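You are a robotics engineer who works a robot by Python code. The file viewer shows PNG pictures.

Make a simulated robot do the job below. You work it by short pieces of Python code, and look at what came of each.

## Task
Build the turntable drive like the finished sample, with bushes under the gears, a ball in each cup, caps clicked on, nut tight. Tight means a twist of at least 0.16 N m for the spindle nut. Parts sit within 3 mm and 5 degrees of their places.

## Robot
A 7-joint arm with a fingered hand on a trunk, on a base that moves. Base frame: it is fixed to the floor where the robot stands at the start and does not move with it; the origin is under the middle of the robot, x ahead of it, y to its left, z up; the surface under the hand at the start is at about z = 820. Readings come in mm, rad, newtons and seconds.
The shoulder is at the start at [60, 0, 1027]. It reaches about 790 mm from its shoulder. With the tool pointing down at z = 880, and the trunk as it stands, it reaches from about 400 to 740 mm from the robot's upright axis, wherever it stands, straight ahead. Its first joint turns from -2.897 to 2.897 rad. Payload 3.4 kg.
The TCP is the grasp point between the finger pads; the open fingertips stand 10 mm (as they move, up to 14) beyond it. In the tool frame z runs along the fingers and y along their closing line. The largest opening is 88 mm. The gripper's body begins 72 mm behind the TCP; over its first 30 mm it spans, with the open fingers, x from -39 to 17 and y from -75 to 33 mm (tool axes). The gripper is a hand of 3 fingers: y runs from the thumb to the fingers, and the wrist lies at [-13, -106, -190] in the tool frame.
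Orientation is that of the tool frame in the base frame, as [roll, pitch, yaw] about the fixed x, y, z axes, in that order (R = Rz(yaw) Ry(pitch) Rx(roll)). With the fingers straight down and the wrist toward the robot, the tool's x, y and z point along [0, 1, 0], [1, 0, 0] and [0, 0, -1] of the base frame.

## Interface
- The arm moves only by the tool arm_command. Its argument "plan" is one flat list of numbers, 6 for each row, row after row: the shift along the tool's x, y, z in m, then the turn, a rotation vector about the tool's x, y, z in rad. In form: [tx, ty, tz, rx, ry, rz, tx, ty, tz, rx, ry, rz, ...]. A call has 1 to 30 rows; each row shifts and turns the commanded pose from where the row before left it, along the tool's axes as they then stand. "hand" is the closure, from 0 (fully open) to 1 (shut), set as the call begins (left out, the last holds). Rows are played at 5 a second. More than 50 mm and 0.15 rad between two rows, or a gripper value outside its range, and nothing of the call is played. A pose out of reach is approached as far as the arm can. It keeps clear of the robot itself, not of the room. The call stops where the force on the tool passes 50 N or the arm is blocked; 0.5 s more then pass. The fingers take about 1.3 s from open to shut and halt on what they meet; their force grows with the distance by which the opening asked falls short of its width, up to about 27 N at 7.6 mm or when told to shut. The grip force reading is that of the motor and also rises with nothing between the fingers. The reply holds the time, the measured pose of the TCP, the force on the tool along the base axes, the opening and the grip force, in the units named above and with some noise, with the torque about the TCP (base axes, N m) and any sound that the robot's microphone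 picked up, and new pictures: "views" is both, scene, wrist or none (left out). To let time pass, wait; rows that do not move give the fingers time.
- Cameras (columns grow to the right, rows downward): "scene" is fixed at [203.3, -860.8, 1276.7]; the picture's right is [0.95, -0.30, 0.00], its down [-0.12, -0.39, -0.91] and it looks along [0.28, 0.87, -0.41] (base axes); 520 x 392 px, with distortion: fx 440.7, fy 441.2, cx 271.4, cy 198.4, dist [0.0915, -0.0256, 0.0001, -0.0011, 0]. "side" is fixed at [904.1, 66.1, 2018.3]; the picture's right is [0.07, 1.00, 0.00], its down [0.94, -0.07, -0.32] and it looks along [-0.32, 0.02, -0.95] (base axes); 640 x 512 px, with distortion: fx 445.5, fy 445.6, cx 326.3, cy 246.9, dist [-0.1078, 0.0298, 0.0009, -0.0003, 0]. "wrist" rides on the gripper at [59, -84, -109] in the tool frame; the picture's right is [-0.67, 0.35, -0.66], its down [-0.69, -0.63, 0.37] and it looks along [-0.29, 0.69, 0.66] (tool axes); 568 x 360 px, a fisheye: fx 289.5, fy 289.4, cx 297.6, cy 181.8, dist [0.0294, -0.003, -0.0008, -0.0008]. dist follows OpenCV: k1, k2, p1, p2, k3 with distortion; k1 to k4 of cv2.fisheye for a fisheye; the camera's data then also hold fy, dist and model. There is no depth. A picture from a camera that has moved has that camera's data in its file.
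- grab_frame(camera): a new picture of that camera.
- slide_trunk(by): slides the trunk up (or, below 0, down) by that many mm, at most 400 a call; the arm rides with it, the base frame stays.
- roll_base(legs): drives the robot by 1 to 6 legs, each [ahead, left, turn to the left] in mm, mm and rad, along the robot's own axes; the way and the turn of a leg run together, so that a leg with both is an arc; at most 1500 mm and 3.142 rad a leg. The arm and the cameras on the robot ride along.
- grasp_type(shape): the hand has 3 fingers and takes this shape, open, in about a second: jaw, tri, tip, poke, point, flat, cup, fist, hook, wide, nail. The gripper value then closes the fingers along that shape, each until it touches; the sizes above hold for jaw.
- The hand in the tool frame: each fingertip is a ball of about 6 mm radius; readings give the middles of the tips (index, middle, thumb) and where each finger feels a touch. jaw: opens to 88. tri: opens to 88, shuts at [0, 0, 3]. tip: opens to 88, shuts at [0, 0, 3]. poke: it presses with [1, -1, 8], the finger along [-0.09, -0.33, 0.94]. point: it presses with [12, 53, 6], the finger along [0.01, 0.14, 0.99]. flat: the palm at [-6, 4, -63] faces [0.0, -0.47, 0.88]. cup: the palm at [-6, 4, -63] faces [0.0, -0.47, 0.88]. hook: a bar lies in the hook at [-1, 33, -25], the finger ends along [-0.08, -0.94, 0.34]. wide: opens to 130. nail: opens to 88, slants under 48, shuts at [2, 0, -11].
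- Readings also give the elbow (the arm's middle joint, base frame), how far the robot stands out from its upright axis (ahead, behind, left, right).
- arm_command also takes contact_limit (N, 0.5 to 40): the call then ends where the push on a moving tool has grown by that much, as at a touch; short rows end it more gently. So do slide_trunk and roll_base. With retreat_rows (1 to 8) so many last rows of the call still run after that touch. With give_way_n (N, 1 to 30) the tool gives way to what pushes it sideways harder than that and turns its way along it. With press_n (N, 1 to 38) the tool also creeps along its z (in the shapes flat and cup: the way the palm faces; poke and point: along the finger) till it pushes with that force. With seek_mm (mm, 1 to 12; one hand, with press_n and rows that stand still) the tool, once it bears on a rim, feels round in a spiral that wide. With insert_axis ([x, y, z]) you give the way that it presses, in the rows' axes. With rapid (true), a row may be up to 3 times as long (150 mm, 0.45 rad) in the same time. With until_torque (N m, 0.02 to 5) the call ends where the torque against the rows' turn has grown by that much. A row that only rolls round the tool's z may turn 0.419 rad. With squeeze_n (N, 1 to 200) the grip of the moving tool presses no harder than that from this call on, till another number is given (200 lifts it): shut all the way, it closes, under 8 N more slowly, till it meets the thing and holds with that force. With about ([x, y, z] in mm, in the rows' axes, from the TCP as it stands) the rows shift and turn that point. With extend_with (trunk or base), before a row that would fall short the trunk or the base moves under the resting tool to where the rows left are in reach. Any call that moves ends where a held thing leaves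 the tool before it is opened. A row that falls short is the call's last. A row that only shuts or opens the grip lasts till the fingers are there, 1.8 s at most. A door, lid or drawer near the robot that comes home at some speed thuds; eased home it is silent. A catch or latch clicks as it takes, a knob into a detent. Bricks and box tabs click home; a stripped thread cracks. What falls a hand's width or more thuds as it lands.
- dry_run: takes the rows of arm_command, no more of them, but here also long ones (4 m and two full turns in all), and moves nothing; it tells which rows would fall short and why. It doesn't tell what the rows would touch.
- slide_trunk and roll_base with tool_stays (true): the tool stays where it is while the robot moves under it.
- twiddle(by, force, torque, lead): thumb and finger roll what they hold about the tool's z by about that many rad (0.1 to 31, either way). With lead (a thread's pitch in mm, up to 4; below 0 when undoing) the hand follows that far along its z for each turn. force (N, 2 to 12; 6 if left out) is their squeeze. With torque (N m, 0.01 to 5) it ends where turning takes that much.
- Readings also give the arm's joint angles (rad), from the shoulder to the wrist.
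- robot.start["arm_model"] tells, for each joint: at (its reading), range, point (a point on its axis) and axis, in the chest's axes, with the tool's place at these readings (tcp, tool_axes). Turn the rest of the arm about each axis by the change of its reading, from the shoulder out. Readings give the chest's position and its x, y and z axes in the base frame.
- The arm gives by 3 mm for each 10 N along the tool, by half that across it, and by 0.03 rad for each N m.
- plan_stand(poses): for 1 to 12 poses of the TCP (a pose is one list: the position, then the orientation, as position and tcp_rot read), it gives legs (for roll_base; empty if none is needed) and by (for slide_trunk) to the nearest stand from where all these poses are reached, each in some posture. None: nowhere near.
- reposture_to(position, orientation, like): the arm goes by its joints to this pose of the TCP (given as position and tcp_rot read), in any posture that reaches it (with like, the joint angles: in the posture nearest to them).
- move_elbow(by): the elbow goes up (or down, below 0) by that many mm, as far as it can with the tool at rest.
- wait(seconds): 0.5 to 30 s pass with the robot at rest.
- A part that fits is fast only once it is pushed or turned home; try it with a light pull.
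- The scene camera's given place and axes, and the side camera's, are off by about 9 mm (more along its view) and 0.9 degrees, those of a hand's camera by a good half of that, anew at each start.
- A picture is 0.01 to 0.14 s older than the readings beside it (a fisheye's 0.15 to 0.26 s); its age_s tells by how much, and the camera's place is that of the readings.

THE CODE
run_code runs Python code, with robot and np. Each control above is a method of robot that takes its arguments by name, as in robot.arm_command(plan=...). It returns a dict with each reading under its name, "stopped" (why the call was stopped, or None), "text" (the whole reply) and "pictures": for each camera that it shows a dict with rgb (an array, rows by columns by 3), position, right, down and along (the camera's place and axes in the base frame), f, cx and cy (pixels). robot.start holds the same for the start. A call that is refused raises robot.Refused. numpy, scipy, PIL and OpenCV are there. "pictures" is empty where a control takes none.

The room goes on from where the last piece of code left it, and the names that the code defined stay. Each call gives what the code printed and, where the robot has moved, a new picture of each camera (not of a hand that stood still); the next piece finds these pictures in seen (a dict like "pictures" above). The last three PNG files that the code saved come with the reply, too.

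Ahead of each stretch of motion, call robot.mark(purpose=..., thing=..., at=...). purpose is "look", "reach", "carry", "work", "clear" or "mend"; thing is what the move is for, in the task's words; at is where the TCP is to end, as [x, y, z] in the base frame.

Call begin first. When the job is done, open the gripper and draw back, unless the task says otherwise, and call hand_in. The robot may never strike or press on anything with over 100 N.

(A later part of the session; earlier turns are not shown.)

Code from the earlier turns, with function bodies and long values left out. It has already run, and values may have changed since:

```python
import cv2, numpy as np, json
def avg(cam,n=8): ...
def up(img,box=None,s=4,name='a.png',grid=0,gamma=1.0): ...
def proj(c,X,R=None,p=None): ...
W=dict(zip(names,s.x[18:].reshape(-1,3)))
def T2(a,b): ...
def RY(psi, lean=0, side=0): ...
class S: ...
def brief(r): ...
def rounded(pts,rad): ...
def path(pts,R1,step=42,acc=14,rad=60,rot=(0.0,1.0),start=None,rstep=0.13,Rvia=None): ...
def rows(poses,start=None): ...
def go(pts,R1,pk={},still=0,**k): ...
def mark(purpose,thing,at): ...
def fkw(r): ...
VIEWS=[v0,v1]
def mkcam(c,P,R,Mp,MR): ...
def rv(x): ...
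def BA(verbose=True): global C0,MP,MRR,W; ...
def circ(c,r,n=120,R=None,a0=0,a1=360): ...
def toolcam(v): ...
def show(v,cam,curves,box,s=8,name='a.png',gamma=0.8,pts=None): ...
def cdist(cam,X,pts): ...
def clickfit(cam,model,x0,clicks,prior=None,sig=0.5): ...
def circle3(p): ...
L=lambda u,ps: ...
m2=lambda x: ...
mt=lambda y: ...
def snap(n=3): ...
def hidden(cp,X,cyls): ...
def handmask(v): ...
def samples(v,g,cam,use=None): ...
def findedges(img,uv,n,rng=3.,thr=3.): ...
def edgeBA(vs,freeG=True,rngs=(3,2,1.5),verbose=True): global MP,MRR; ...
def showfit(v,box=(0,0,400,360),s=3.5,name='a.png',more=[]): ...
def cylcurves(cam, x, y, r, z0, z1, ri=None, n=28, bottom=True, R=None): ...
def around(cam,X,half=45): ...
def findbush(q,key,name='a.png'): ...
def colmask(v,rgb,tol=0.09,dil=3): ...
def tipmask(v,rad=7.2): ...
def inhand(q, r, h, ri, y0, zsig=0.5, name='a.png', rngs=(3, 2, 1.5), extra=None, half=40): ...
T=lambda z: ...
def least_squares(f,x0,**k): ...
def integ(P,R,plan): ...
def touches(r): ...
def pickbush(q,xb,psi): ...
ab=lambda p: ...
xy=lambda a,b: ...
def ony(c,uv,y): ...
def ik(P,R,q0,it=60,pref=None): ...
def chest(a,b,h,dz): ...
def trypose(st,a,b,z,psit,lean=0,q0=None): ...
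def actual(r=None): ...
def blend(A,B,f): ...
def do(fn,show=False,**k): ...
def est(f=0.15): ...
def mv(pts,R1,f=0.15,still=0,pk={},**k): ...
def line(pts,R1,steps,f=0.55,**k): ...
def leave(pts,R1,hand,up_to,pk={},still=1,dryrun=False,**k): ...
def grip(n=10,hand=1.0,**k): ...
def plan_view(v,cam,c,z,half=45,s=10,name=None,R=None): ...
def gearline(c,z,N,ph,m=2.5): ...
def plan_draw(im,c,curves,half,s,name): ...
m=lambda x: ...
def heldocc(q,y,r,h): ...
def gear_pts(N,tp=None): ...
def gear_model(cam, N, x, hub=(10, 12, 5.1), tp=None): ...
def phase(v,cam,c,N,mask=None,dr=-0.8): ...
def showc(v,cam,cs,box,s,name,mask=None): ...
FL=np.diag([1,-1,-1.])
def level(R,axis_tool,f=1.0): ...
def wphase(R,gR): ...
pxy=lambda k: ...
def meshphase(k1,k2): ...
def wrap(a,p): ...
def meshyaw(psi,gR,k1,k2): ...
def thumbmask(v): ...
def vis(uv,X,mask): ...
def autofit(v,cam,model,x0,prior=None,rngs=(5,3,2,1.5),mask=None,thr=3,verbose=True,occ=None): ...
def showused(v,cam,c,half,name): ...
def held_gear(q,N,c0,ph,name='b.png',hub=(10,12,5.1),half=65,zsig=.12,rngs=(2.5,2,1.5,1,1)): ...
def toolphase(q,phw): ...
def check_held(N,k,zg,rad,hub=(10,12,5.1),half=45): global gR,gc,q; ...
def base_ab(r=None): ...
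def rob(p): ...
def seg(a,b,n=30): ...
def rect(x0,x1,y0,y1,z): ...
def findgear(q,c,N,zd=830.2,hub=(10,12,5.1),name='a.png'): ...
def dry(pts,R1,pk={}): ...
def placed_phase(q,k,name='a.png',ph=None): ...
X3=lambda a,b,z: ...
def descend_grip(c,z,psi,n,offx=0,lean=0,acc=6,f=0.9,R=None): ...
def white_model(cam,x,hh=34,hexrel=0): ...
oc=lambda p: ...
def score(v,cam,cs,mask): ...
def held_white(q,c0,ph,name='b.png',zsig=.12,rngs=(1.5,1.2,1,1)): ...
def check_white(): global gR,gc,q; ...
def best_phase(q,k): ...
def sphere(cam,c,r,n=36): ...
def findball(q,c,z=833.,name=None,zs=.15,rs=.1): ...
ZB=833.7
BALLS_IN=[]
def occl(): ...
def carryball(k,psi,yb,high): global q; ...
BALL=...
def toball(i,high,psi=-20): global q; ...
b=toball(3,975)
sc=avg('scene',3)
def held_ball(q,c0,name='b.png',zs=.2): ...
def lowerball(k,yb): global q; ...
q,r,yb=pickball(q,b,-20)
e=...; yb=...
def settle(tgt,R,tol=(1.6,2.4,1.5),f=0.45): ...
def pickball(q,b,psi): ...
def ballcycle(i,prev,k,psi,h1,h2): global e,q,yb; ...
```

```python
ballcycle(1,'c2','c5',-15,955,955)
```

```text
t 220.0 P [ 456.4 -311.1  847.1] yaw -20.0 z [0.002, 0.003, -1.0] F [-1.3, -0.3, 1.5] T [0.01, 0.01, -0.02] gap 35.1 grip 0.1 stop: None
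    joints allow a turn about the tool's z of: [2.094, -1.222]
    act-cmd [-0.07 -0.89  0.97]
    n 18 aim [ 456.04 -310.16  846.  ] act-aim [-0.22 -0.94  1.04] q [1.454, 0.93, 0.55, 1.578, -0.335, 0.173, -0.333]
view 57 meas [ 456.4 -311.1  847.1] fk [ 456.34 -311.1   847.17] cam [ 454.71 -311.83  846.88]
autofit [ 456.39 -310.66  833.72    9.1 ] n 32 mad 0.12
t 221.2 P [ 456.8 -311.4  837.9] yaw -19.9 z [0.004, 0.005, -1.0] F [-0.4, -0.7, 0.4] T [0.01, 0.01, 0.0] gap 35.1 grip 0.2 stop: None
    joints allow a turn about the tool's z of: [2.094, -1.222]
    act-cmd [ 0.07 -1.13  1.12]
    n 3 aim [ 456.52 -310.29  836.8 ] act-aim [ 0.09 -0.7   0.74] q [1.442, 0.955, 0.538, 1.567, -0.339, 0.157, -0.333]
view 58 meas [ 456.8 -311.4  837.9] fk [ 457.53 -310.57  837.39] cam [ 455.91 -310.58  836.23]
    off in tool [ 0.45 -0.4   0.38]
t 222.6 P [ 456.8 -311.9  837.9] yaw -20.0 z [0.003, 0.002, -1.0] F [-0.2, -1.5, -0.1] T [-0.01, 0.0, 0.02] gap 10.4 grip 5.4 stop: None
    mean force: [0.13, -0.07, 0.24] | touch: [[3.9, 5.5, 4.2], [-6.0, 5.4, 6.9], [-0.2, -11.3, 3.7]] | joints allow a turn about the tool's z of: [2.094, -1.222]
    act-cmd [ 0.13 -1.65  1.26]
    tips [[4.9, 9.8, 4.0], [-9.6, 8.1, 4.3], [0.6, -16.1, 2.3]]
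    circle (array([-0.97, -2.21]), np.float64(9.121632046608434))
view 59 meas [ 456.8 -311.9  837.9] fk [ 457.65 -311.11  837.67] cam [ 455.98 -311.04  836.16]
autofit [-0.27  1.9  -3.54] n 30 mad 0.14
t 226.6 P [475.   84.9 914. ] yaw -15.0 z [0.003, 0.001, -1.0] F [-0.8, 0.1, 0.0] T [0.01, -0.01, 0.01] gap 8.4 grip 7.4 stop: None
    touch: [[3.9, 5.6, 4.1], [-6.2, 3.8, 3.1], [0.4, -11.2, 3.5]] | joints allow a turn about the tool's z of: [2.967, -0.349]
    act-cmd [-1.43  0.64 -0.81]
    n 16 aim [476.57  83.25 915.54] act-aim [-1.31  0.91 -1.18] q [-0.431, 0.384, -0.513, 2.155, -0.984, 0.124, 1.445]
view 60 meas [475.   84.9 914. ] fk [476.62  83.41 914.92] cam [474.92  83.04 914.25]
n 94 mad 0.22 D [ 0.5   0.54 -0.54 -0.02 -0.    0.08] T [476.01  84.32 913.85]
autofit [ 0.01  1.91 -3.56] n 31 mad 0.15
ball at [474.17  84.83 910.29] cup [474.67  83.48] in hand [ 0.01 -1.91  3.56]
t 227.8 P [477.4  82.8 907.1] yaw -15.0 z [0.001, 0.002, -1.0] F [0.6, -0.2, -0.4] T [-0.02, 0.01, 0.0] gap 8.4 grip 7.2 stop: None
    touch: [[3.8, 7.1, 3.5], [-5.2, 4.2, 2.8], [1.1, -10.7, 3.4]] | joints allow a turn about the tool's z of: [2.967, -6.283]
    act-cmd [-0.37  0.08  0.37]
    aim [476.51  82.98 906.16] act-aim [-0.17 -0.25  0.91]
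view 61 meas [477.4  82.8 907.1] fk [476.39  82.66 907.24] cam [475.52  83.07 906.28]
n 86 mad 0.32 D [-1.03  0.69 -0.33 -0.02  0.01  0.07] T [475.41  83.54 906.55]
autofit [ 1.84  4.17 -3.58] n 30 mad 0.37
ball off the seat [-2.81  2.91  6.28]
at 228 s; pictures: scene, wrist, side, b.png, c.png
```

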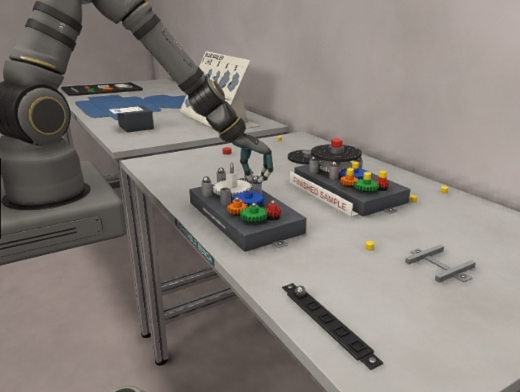

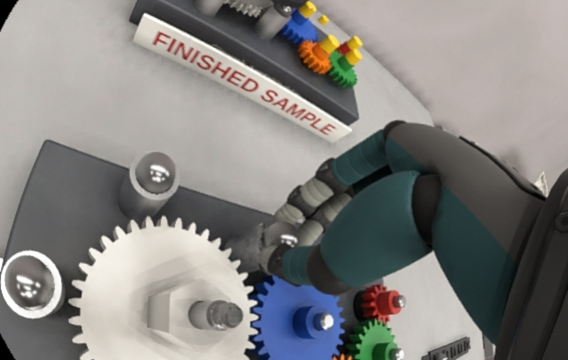

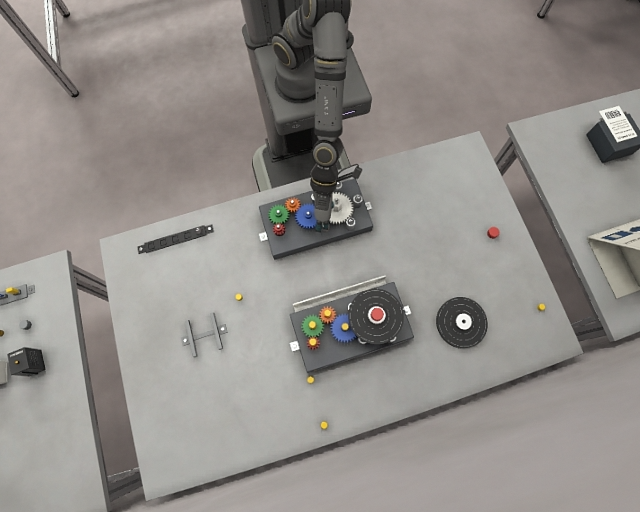

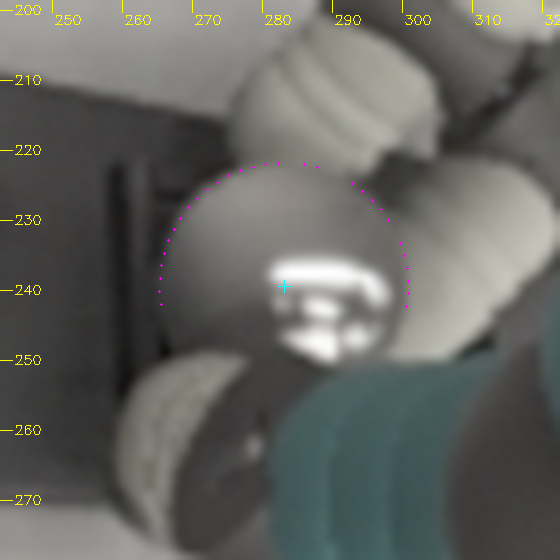

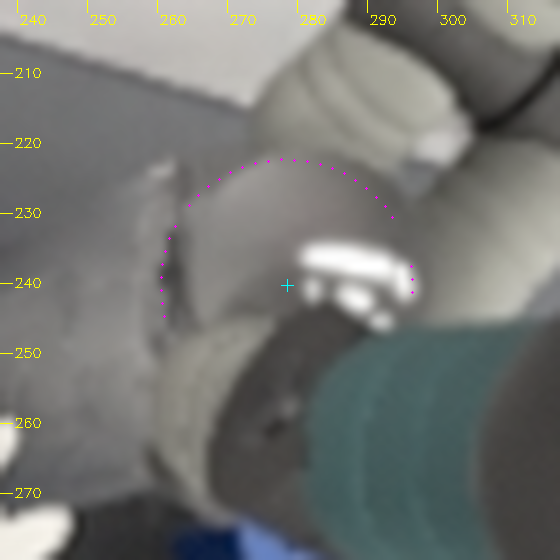

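```python
ballcycle(0,'c5','c1',-28,952,950)
```

```text
t 233.2 P [ 446.6 -275.1  846.4] yaw -19.9 z [0.002, -0.001, -1.0] F [-0.1, -0.7, 0.2] T [-0.02, 0.01, -0.01] gap 34.0 grip 0.0 stop: None
    joints allow a turn about the tool's z of: [2.443, -1.571]
    act-cmd [-0.95  0.37 -0.05]
    n 16 aim [ 447.44 -275.16  846.  ] act-aim [-0.78  0.23  0.06] q [1.412, 0.833, 0.51, 1.745, -0.435, 0.073, -0.161]
view 62 meas [ 446.6 -275.1  846.4] fk [ 447.82 -274.76  845.93] cam [ 445.86 -275.93  844.71]
autofit [ 447.86 -275.15  833.72    9.12] n 34 mad 0.11
t 234.1 P [ 448.  -275.7  837.8] yaw -19.9 z [0.002, -0.001, -1.0] F [0.3, 0.2, 0.7] T [-0.02, 0.01, -0.02] gap 34.0 grip 0.0 stop: None
    joints allow a turn about the tool's z of: [2.443, -1.571]
    act-cmd [ 0.06 -0.29  0.87]
    n 3 aim [ 447.99 -274.77  836.8 ] act-aim [ 0.38 -0.28  1.06] q [1.391, 0.853, 0.49, 1.733, -0.435, 0.058, -0.157]
view 63 meas [ 448.  -275.7  837.8] fk [ 449.84 -274.4   838.12] cam [ 447.03 -274.98  836.82]
    off in tool [ 0.14 -0.37  0.78]
t 235.9 P [ 447.7 -275.4  837.8] yaw -19.9 z [0.002, -0.001, -1.0] F [-0.4, 0.3, 1.6] T [0.03, -0.04, -0.01] gap 10.0 grip 5.3 stop: None
    mean force: [0.0, 0.14, 0.24] | touch: [[3.0, 8.8, 2.6], [-7.0, 8.4, 3.3], [0.4, -7.9, 3.0]] | joints allow a turn about the tool's z of: [2.443, -1.571]
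    act-cmd [-0.29  0.17  0.84]
    tips [[4.9, 12.0, 2.6], [-9.7, 12.6, 3.4], [0.4, -12.2, 3.6]]
    circle (array([-1.7 ,  0.98]), np.float64(9.122439425735328))
view 64 meas [ 447.7 -275.4  837.8] fk [ 449.43 -273.79  838.05] cam [ 446.75 -274.56  836.81]
autofit [-1.91 -1.13 -3.86] n 29 mad 0.10
t 240.0 P [394.   66.1 917.6] yaw -27.9 z [0.0, -0.001, -1.0] F [0.1, 0.0, 0.4] T [0.0, 0.0, -0.01] gap 9.2 grip 7.1 stop: None
    touch: [[2.8, 8.8, 3.4], [-6.4, 8.9, 4.0], [-0.4, -8.1, 3.0]] | joints allow a turn about the tool's z of: [3.142, -0.175]
    act-cmd [0.15 0.46 0.55]
    n 15 aim [393.82  65.84 915.86] act-aim [0.38 0.45 0.49] q [-0.321, 0.141, -0.297, 2.449, -1.426, 0.389, 2.066]
view 65 meas [394.   66.1 917.6] fk [395.5   66.48 915.29] cam [394.26  66.47 915.31]
n 168 mad 0.22 D [ 0.82  0.67 -0.55  0.02  0.02  0.08] T [395.41  67.02 915.52]
autofit [-1.51 -0.84 -3.85] n 27 mad 0.11
ball at [395.45  65.28 911.67] cup [393.92  63.63] in hand [-1.51  0.84  3.85]
t 241.2 P [394.1  64.5 907.1] yaw -27.8 z [0.0, -0.001, -1.0] F [0.7, -0.5, 0.2] T [-0.04, 0.0, -0.07] gap 9.2 grip 7.3 stop: None
    touch: [[2.7, 9.0, 3.9], [-6.9, 7.9, 4.6], [0.4, -8.2, 2.5]] | joints allow a turn about the tool's z of: [3.142, -0.175]
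    act-cmd [ 0.13  0.01 -0.49]
    aim [393.89  65.36 906.45] act-aim [-0.48 -0.48 -0.33]
view 66 meas [394.1  64.5 907.1] fk [393.82  65.25 905.34] cam [391.85  64.45 906.15]
n 161 mad 0.27 D [ 0.96  0.55  0.19  0.01 -0.02  0.09] T [394.21  65.28 906.38]
autofit [-1.6  -0.92 -3.87] n 29 mad 0.13
ball off the seat [ 0.35 -0.2   5.82]
at 241 s; pictures: scene, wrist, side, b.png, c.png
```

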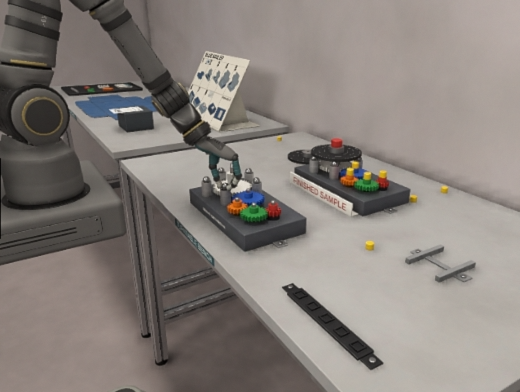

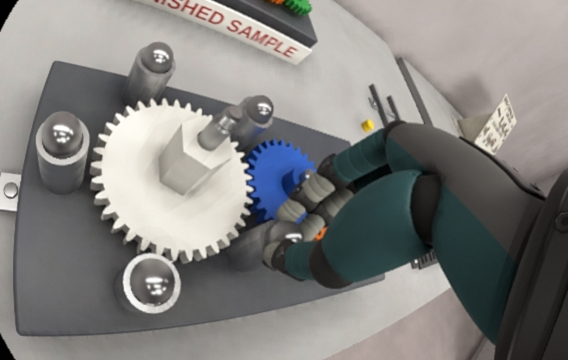

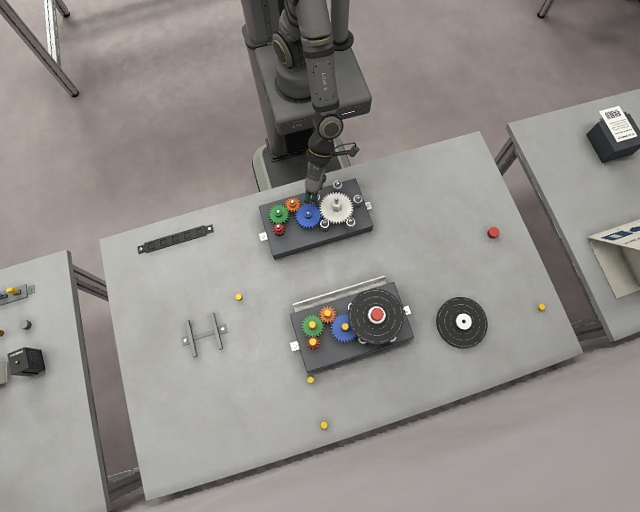

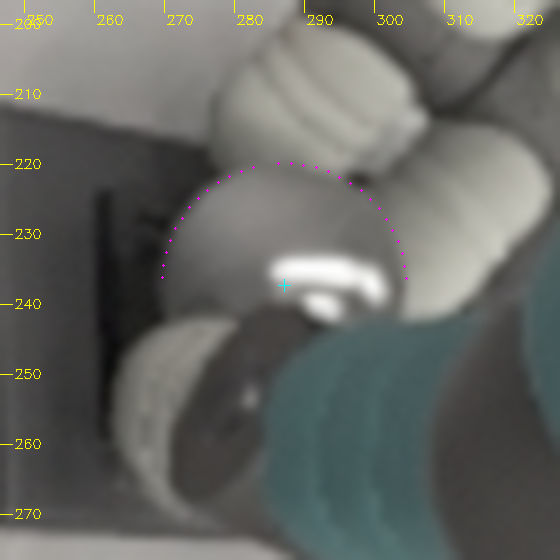

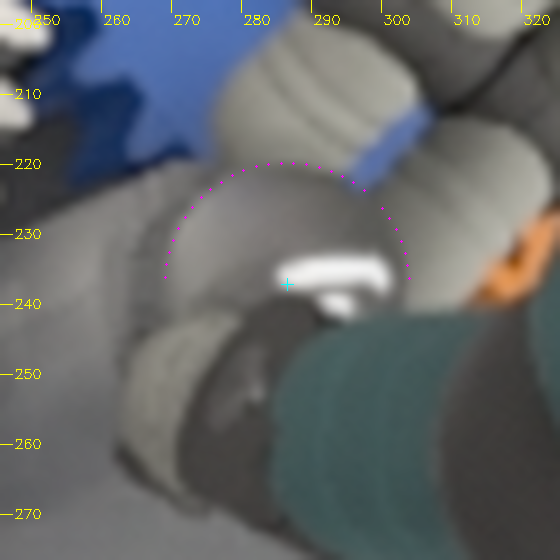

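```python
import inspect
q=snap(2); up(q['f32'],None,2,'a.png')
leave([[520,-20,965],[W['K1'][0]-8,W['K1'][1]+3,900],[W['K1'][0],W['K1'][1],868]],RY(-18),0.58,945,pk=dict(),dryrun=True)
```

```text
view 67 meas [394.1  64.5 907.1] fk [393.82  65.25 905.34] cam [391.85  64.45 906.15]
14 every row is in reach
fingertips at the last pose, as now bent (base frame): [[659.0, -160.0, 864.0], [654.0, -174.0, 865.0], [634.0, -158.0, 865.0]]
at 241 s; pictures: scene, wrist, side, a.png
```

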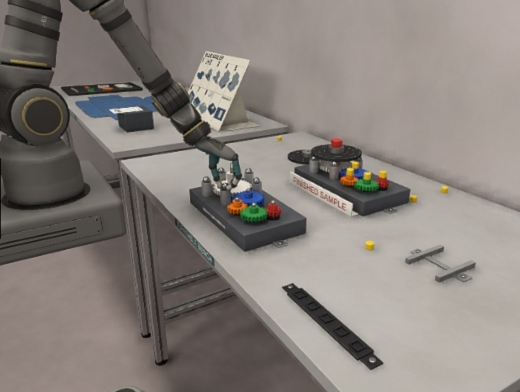

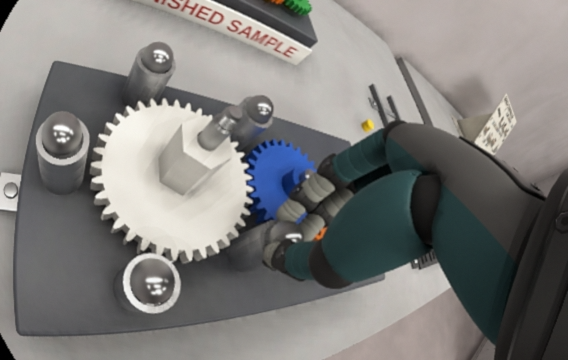

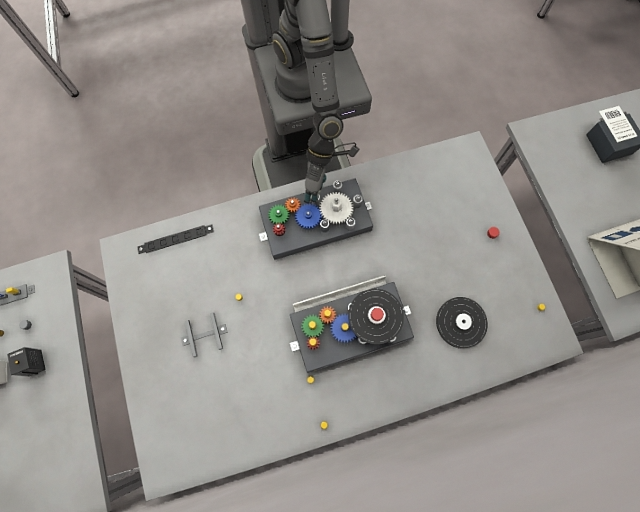

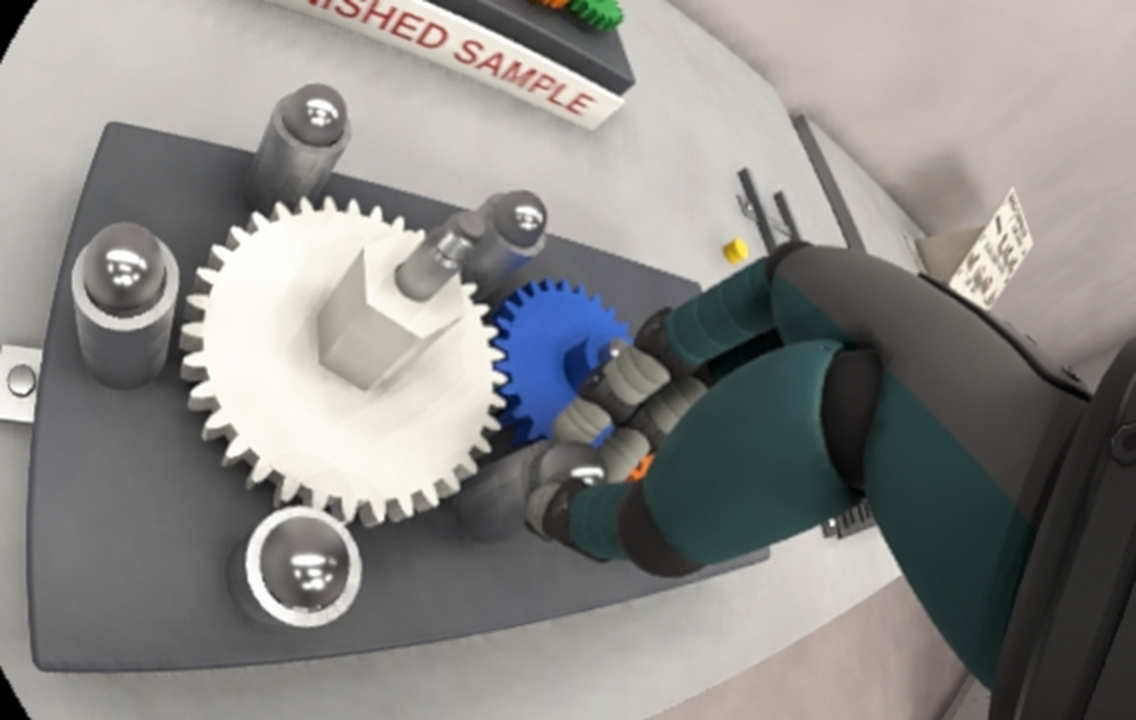

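```python
P=actual()[0]
mark('clear','ball in the fifth cup',P)
do('arm_command',plan=[0.]*6,hand=0.58)
K=W['K1']; tgt=[K[0],K[1],866]
mark('reach','first cap',[K[0],K[1],831.5])
r=mv([[P[0],P[1],950],[520,-20,965],[K[0]-8,K[1]+3,900],tgt],RY(-18),hand=0.55)
BALLS_IN.append('c1')
q=snap(3); show(q,q['cam'],cylcurves(q['cam'],K[0],K[1],9.5,820.3,833.3),around(q['cam'],K,45),9,'a.png')
```

```text
t 242.8 P [393.7  64.8 906.9] yaw -27.9 z [0.0, -0.001, -1.0] F [-0.3, 0.2, -0.8] T [0.01, 0.01, -0.02] gap 37.1 grip 0.2 stop: None
    mean force: [-0.02, 0.02, 0.03] | joints allow a turn about the tool's z of: [3.142, -0.175]
    act-cmd [-0.07  0.56 -0.48]
t 246.7 P [ 645.3 -161.6  868.1] yaw -18.4 z [0.004, -0.002, -1.0] F [0.0, 0.2, 0.3] T [0.03, 0.0, 0.0] gap 39.8 grip 0.0 stop: None
    joints allow a turn about the tool's z of: [0.873, -0.698]
    act-cmd [-1.41  0.16  1.6 ]
    n 13 aim [ 645.56 -161.49  866.  ] act-aim [-1.38  0.09  1.68] q [0.705, 1.087, 0.246, 1.054, -0.414, 0.386, 0.222]
view 68 meas [ 645.3 -161.6  868.1] fk [ 644.16 -161.19  867.46] cam [ 642.18 -161.75  867.26]
at 247 s; pictures: scene, wrist, side, a.png
```

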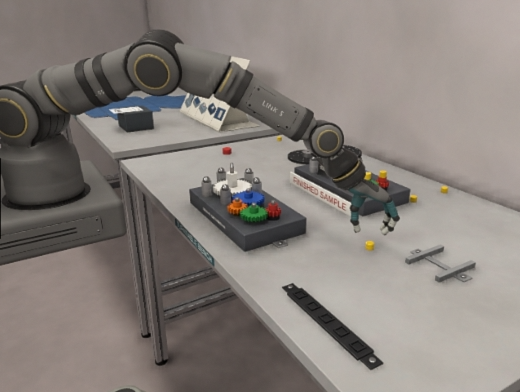

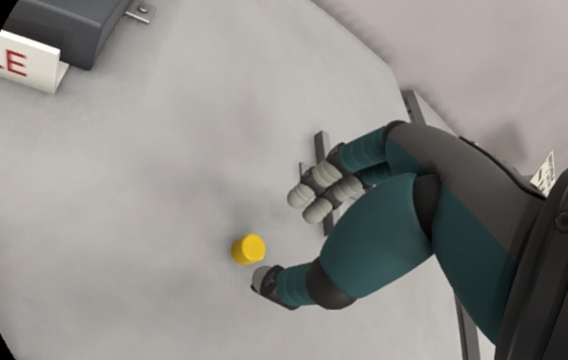

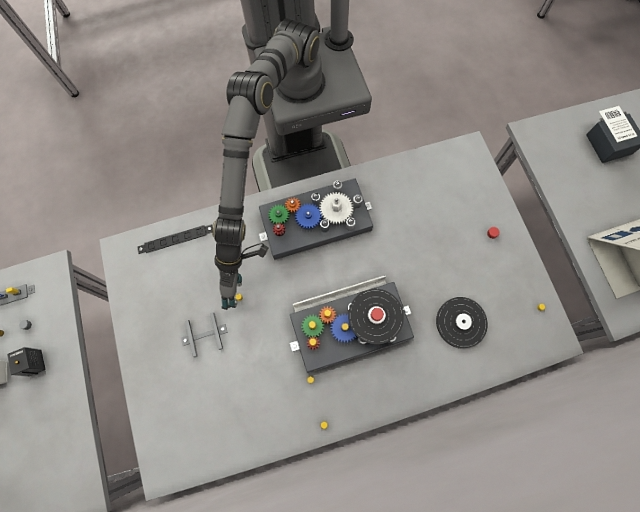

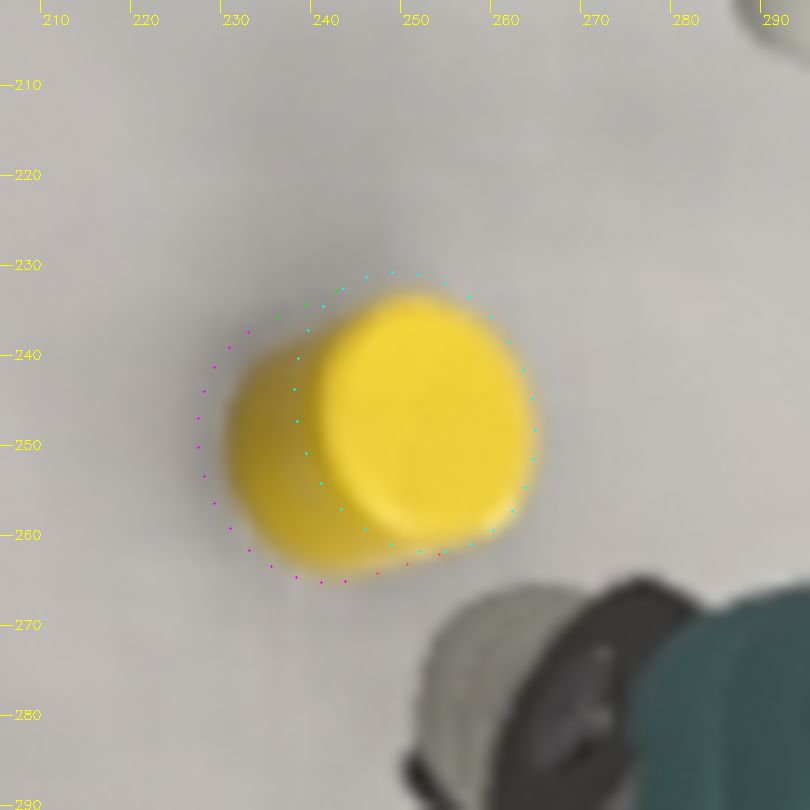

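```python
q=VIEWS[-1]; cam=q['cam']
m=lambda x:cylcurves(cam,x[0],x[1],x[2],820.3,820.3+x[3],n=40)
x=autofit(q,cam,m,[K[0],K[1],9,13],mask=tipmask(q))
show(q,cam,m(x),around(cam,K,30),12,'a.png'); XK=x
print(q['T'])
```

```text
autofit [ 645.28 -162.59    8.37   12.96] n 66 mad 0.10
(array([ 643.88, -161.51,  867.61]), array([[ 0.32,  0.95,  0.  ],
       [ 0.95, -0.32, -0.  ],
       [-0.  ,  0.  , -1.  ]]))
at 247 s; pictures: a.png
```

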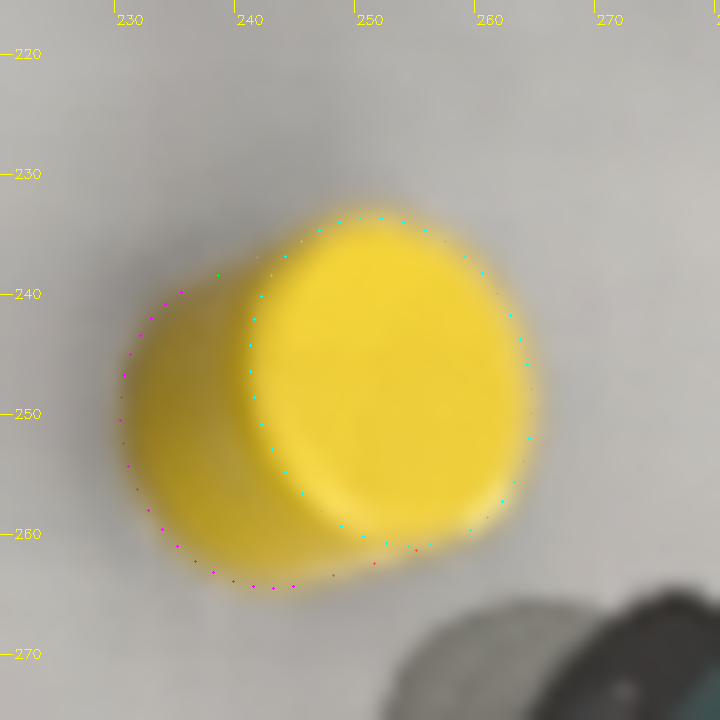

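```python
R=RY(-18); tgt=np.r_[XK[:2],831.5]
mv([tgt],R,f=0.7,pk=dict(acc=6))
q=snap(1); P,Rq=q['T']; print('off in tool',Rq.T@(tgt-P),P)
```

```text
t 248.1 P [ 647.9 -162.2  830.7] yaw -17.9 z [0.002, -0.004, -1.0] F [1.1, -0.3, 0.9] T [0.04, 0.01, -0.01] gap 39.8 grip 0.0 stop: None
    touch: [-, [-5.6, 24.7, 10.3], -] | joints allow a turn about the tool's z of: [0.873, -0.698]
    act-cmd [ 0.77  0.2  -0.4 ]
    n 5 aim [ 645.28 -162.59  831.5 ] act-aim [ 1.77  0.23 -1.31] q [0.696, 1.194, 0.237, 0.984, -0.415, 0.346, 0.208]
view 69 meas [ 647.9 -162.2  830.7] fk [ 647.3  -162.52  829.89] cam [ 646.43 -163.28  829.46]
off in tool [-0.52 -1.85 -1.49] [ 647.21 -162.67  830.02]
at 248 s; pictures: scene, wrist, side
```

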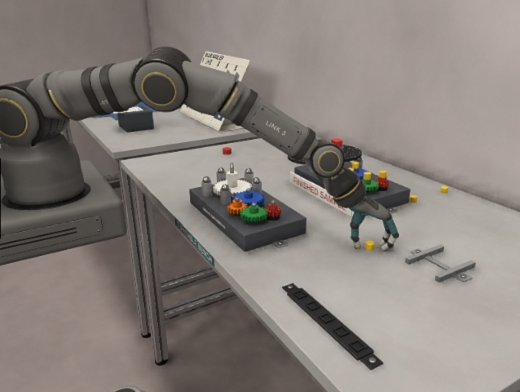

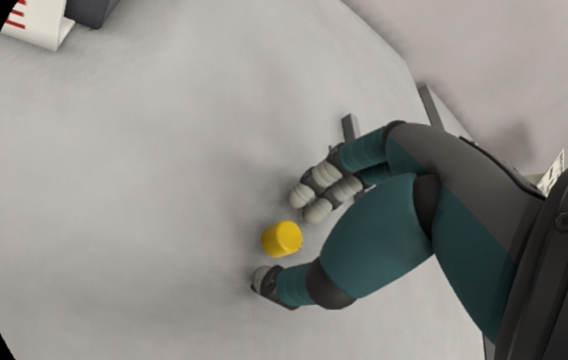

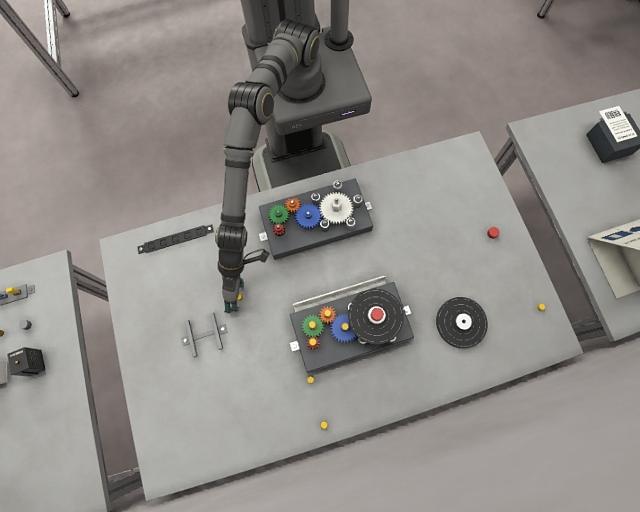

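```python
r=do('arm_command',plan=[-0.0003,-0.0012,-0.0015,0,0,0]+[0.]*6*5,hand=1.0,squeeze_n=10)
if r['grip_force']<6: r=grip(10)
tt=touches(r); print(r['fingertips'],tt, circle3(tt) if len(tt)==3 else None)
q=snap(3); P,Rq=q['T']; print(P)
y=inhand(q,8.4,13,None,[0,0,P[2]-833.3],zsig=.5,half=30); print(y)
```

```text
t 249.8 P [ 645.3 -162.1  832.6] yaw -17.9 z [0.002, -0.004, -1.0] F [-0.1, 0.1, 0.2] T [-0.02, 0.02, -0.01] gap 10.3 grip 10.3 stop: None
    mean force: [-0.13, 0.09, 0.07] | touch: [[3.9, 8.1, 2.5], [-6.1, 5.0, 2.9], [-0.2, -7.8, 2.2]] | joints allow a turn about the tool's z of: [0.873, -0.698]
    act-cmd [-0.2   1.18 -0.11]
[[4.8, 12.4, 2.9], [-8.7, 8.4, 4.2], [0.1, -13.2, 2.3]] [[3.9, 8.1, 2.5], [-6.1, 5.0, 2.9], [-0.2, -7.8, 2.2]] (array([0.8 , 0.42]), np.float64(8.281343331365708))
view 70 meas [ 645.3 -162.1  832.6] fk [ 645.73 -160.44  831.46] cam [ 643.79 -163.21  831.76]
[ 644.94 -161.92  831.94]
autofit [ 0.43 -1.34 -1.46] n 18 mad 0.15
[ 0.43 -1.34 -1.46]
at 250 s; pictures: scene, wrist, side, a.png
```

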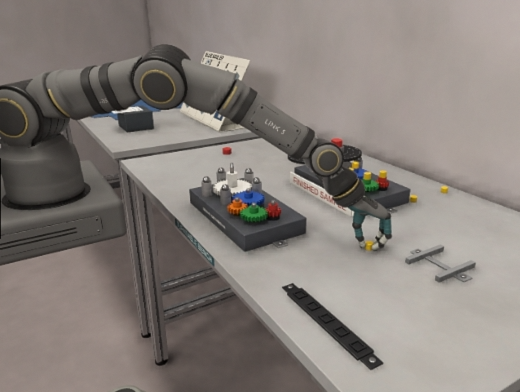

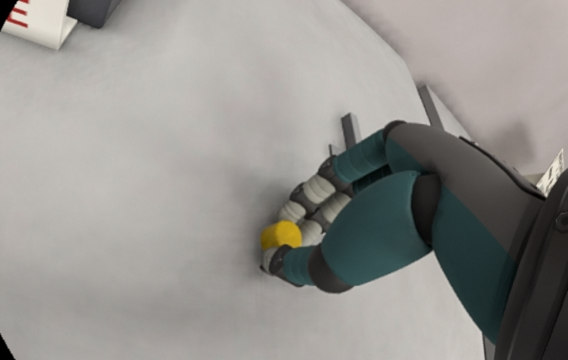

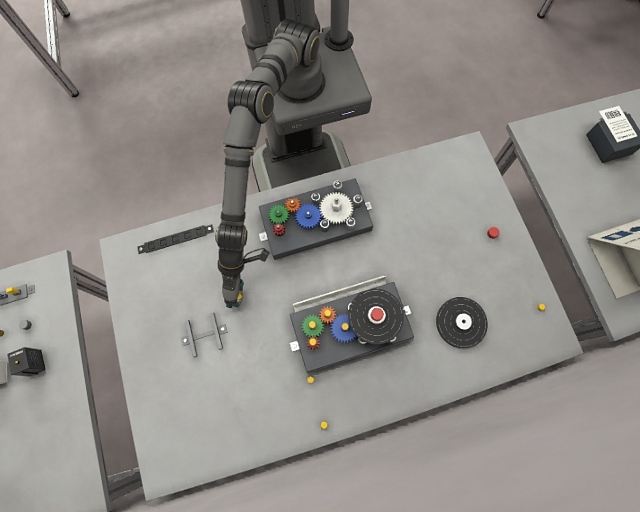

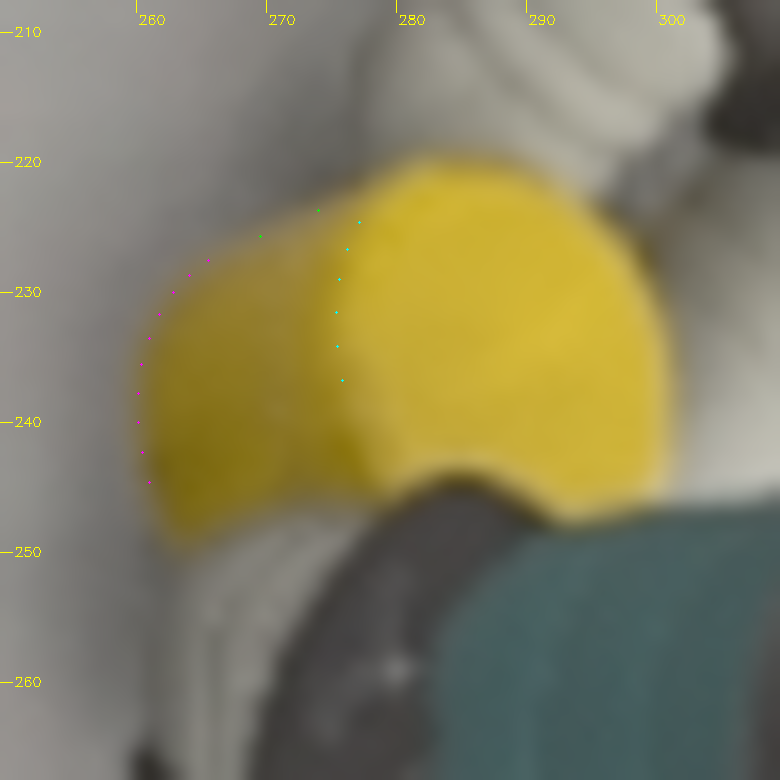

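```python
def capfit(q,z0,zsig=.4,name='a.png',r=8.4,x0=(0,0)):
    F=np.diag([1,-1,-1.]); cam=mkcam(q,np.zeros(3),F,MP,MRR)
    im=q['f32']; Y=np.clip((im[...,0]+im[...,1])/2-im[...,2],0,None)/(im.sum(2)/3+25)*110
    v=dict(q); v['f32']=np.repeat(Y[...,None],3,2)
    def m(x):
        cp=np.array(cam['position']); c=np.array([x[0],-x[1]]); d=cp[:2]-c; a0=np.degrees(np.arctan2(d[1],d[0])); da=np.degrees(np.arccos(r/np.linalg.norm(d)))
        cs=cylcurves(cam,x[0],-x[1],r,-x[2]-13,-x[2],None,n=40)
        return [circ([x[0],-x[1],-x[2]],r,24,a0=a0+da,a1=a0+360-da)]+cs[1:]
    # the thumb hides part of the cap
    t=q['tips'][2]; tc=toolcam(q); uv=proj(tc,t)[0]; mk=np.zeros((360,568),np.uint8)
    cv2.circle(mk,tuple(int(round(k)) for k in uv),14,1,-1); cv2.line(mk,tuple(int(round(k)) for k in uv+[12,3]),tuple(int(round(k)) for k in uv+[60,8]),1,38)
    x=autofit(v,cam,m,[x0[0],x0[1],z0],prior=lambda x:[(x[2]-z0)/zsig],rngs=(4,2.5,1.5),mask=mk)
    show(q,cam,[S.used],around(cam,[x[0],-x[1],-x[2]-6],30),12,name,0.7)
    return x
y=capfit(q,-1.4)
R=RY(-25); pin=pxy('pb'); off=np.r_[y[:2],y[2]+13]
dry([[645,-162,900],[520,-30,950],T(930),T(904.8)],R)
```

```text
autofit [ 0.23 -1.36 -1.45] n 30 mad 0.16
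12 every row is in reach
at 250 s; pictures: scene, wrist, side, a.png
```

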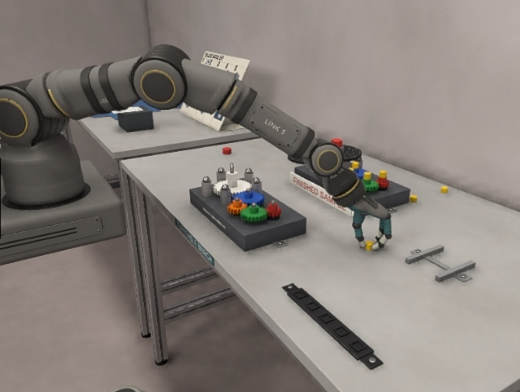

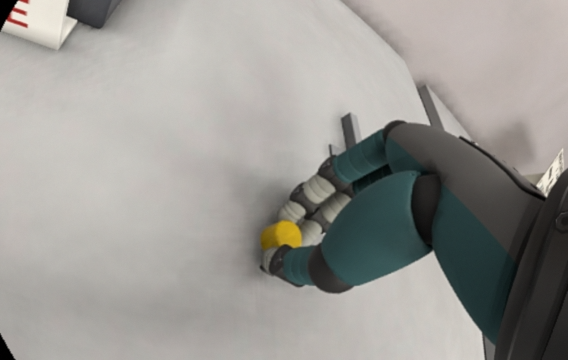

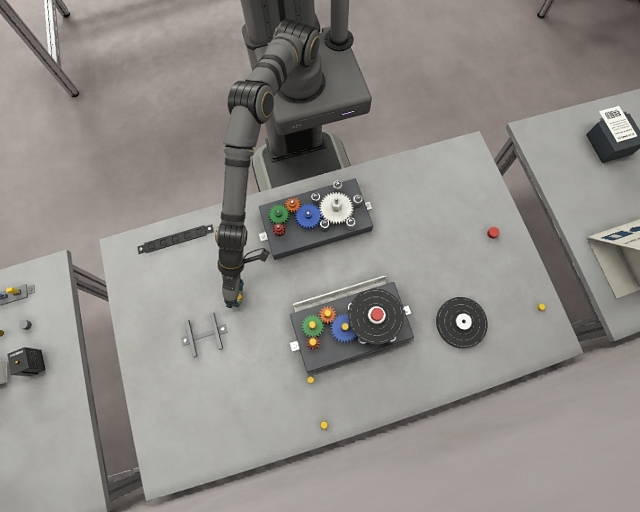

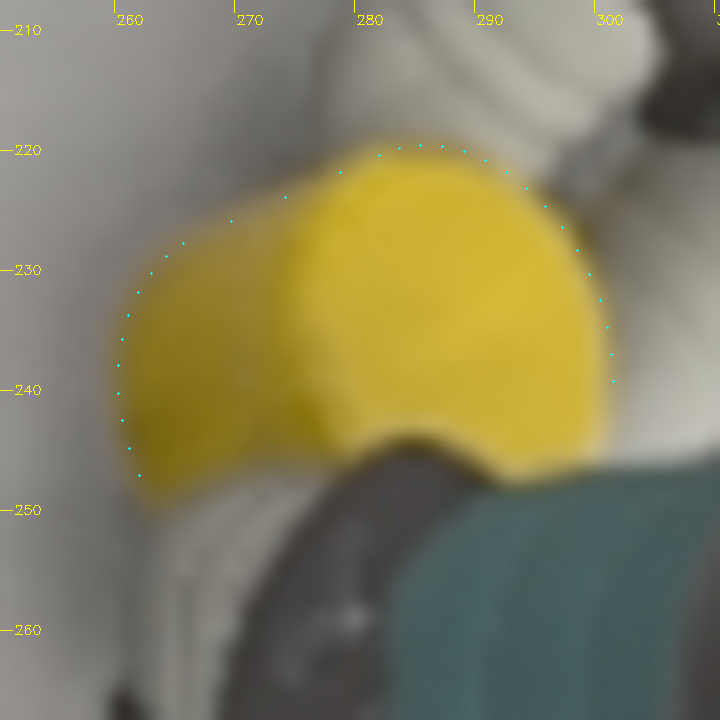

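```python
P=actual()[0]
mark('carry','first cap onto the blue gear pin',T(892))
mv([[P[0],P[1],900],[520,-30,950],T(932),T(904.8)],R)
q=snap(3); y=capfit(q,y[2],x0=y[:2]); 
q['extra']=occl()+heldocc(q,y,8.4,13); edgeBA([q],freeG=False)
P,Rq=q['T']; b=P+Rq@np.r_[y[:2],y[2]+13]; print('cap bottom',b,'err',b[:2]-pin,'axis',Rq[:,2])
```

```text
t 253.5 P [443.7  41.3 914. ] yaw -24.8 z [-0.003, 0.002, -1.0] F [0.5, 0.1, -0.2] T [-0.01, 0.02, 0.0] gap 9.3 grip 9.7 stop: None
    touch: [[3.7, 8.1, 2.3], [-6.5, 4.1, 2.4], [-0.6, -7.8, 1.6]] | joints allow a turn about the tool's z of: [3.142, -6.283]
    act-cmd [-0.25  0.99 -2.48]
    n 12 aim [443.6   39.86 916.35] act-aim [-0.2   0.89 -2.33] q [-0.555, 0.325, -0.702, 2.286, -1.175, 0.15, 1.733]
view 71 meas [443.7  41.3 914. ] fk [444.19  40.2  914.25] cam [441.92  40.3  912.35]
autofit [-0.27  0.85 -1.8 ] n 30 mad 0.28
n 106 mad 0.27 D [ 0.19 -0.16  0.55 -0.01  0.04  0.09] T [443.46  40.44 914.09]
cap bottom [444.07  39.85 902.88] err [ 1.61 -0.79] axis [-0.  0. -1.]
at 253 s; pictures: scene, wrist, side, a.png
```

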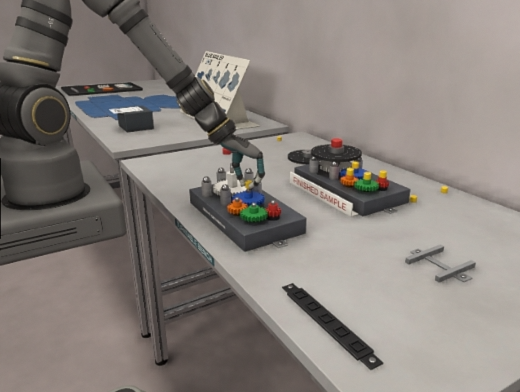

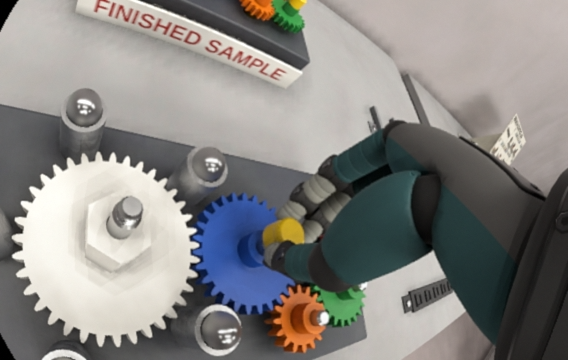

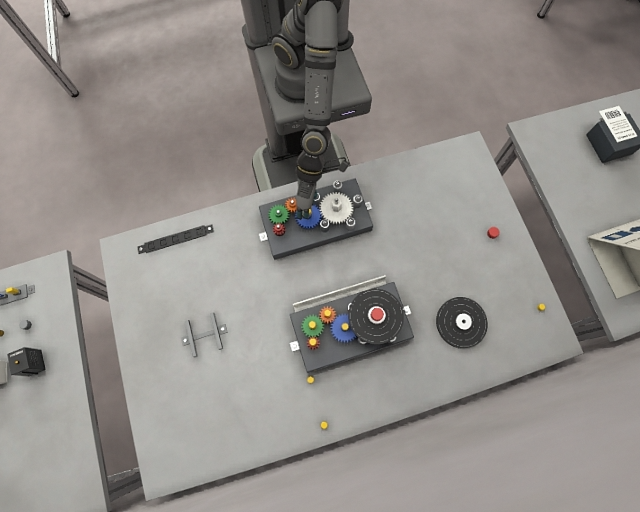

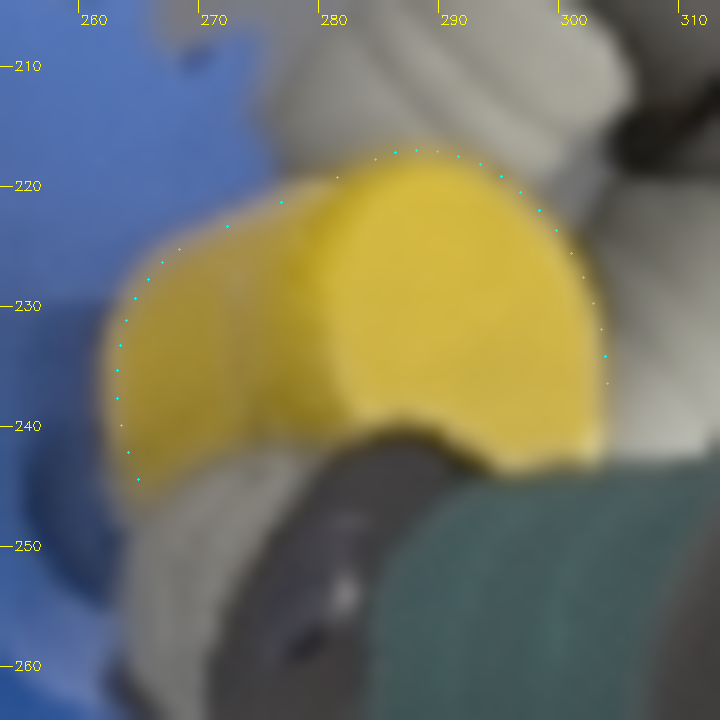

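```python
def capmodel(cam,x,r=8.4,h=13.,ch=0.0):
    # tool frame, x = centre of the cap's top (3) and tilt (2, rad about tool x,y)
    Rt=rv([x[3],x[4],0]); c=np.array(x[:3]); cp=Rt.T@(np.array(cam['position'])-c)
    a0=np.degrees(np.arctan2(cp[1],cp[0])); da=np.degrees(np.arccos(r/np.linalg.norm(cp[:2])))
    cs=[circ([0,0,0.2],r-.1,24,a0=a0+da,a1=a0+360-da),circ([0,0,h],r,20,a0=a0-da+6,a1=a0+da-6),circ([0,0,0.2],r-.3,16,a0=a0-da+10,a1=a0+da-10)]
    for sg in (-1,1):
        a=np.radians(a0+sg*da); cs.append(np.array([[r*np.cos(a),r*np.sin(a),h*f] for f in np.linspace(.15,.85,6)]))
    return [k@Rt.T+c for k in cs]
def capfit2(q,z0,zsig=.5,name='a.png',x0=(0,0)):
    cam=mkcam(q,np.zeros(3),np.eye(3),MP,MRR)
    t=q['tips'][2]; uv=proj(cam,t)[0]; mk=np.zeros((360,568),np.uint8)
    cv2.circle(mk,tuple(int(round(k)) for k in uv),15,1,-1); cv2.line(mk,tuple(int(round(k)) for k in uv+[12,2]),tuple(int(round(k)) for k in uv+[60,8]),1,38)
    x=autofit(q,cam,lambda x:capmodel(cam,x),[x0[0],x0[1],z0,0,0],prior=lambda x:[(x[2]-z0)/zsig,x[3]/.2,x[4]/.2],rngs=(3,2,1.5),mask=mk,thr=2)
    show(q,cam,[S.used],around(cam,[x[0],x[1],x[2]+6],30),12,name,0.7)
    ax=rv([x[3],x[4],0])[:,2]; print('tilt deg',np.degrees(x[3:]),'top',x[:3],'bottom',x[:3]+13*ax)
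    return x,ax
x,ax=capfit2(VIEWS[70],-1.4,name='a.png',x0=(0.2,-1.3))
x,ax=capfit2(VIEWS[71],-1.8,name='b.png',x0=(-.3,.8))
```

```text
autofit [ 0.5  -1.6  -1.68 -0.02  0.  ] n 42 mad 0.17
tilt deg [-1.11  0.12] top [ 0.5  -1.6  -1.68] bottom [ 0.53 -1.35 11.32]
autofit [-0.48  0.56 -2.27  0.01  0.09] n 39 mad 0.35
tilt deg [0.62 5.25] top [-0.48  0.56 -2.27] bottom [ 0.7   0.42 10.68]
at 253 s; pictures: a.png, b.png
```

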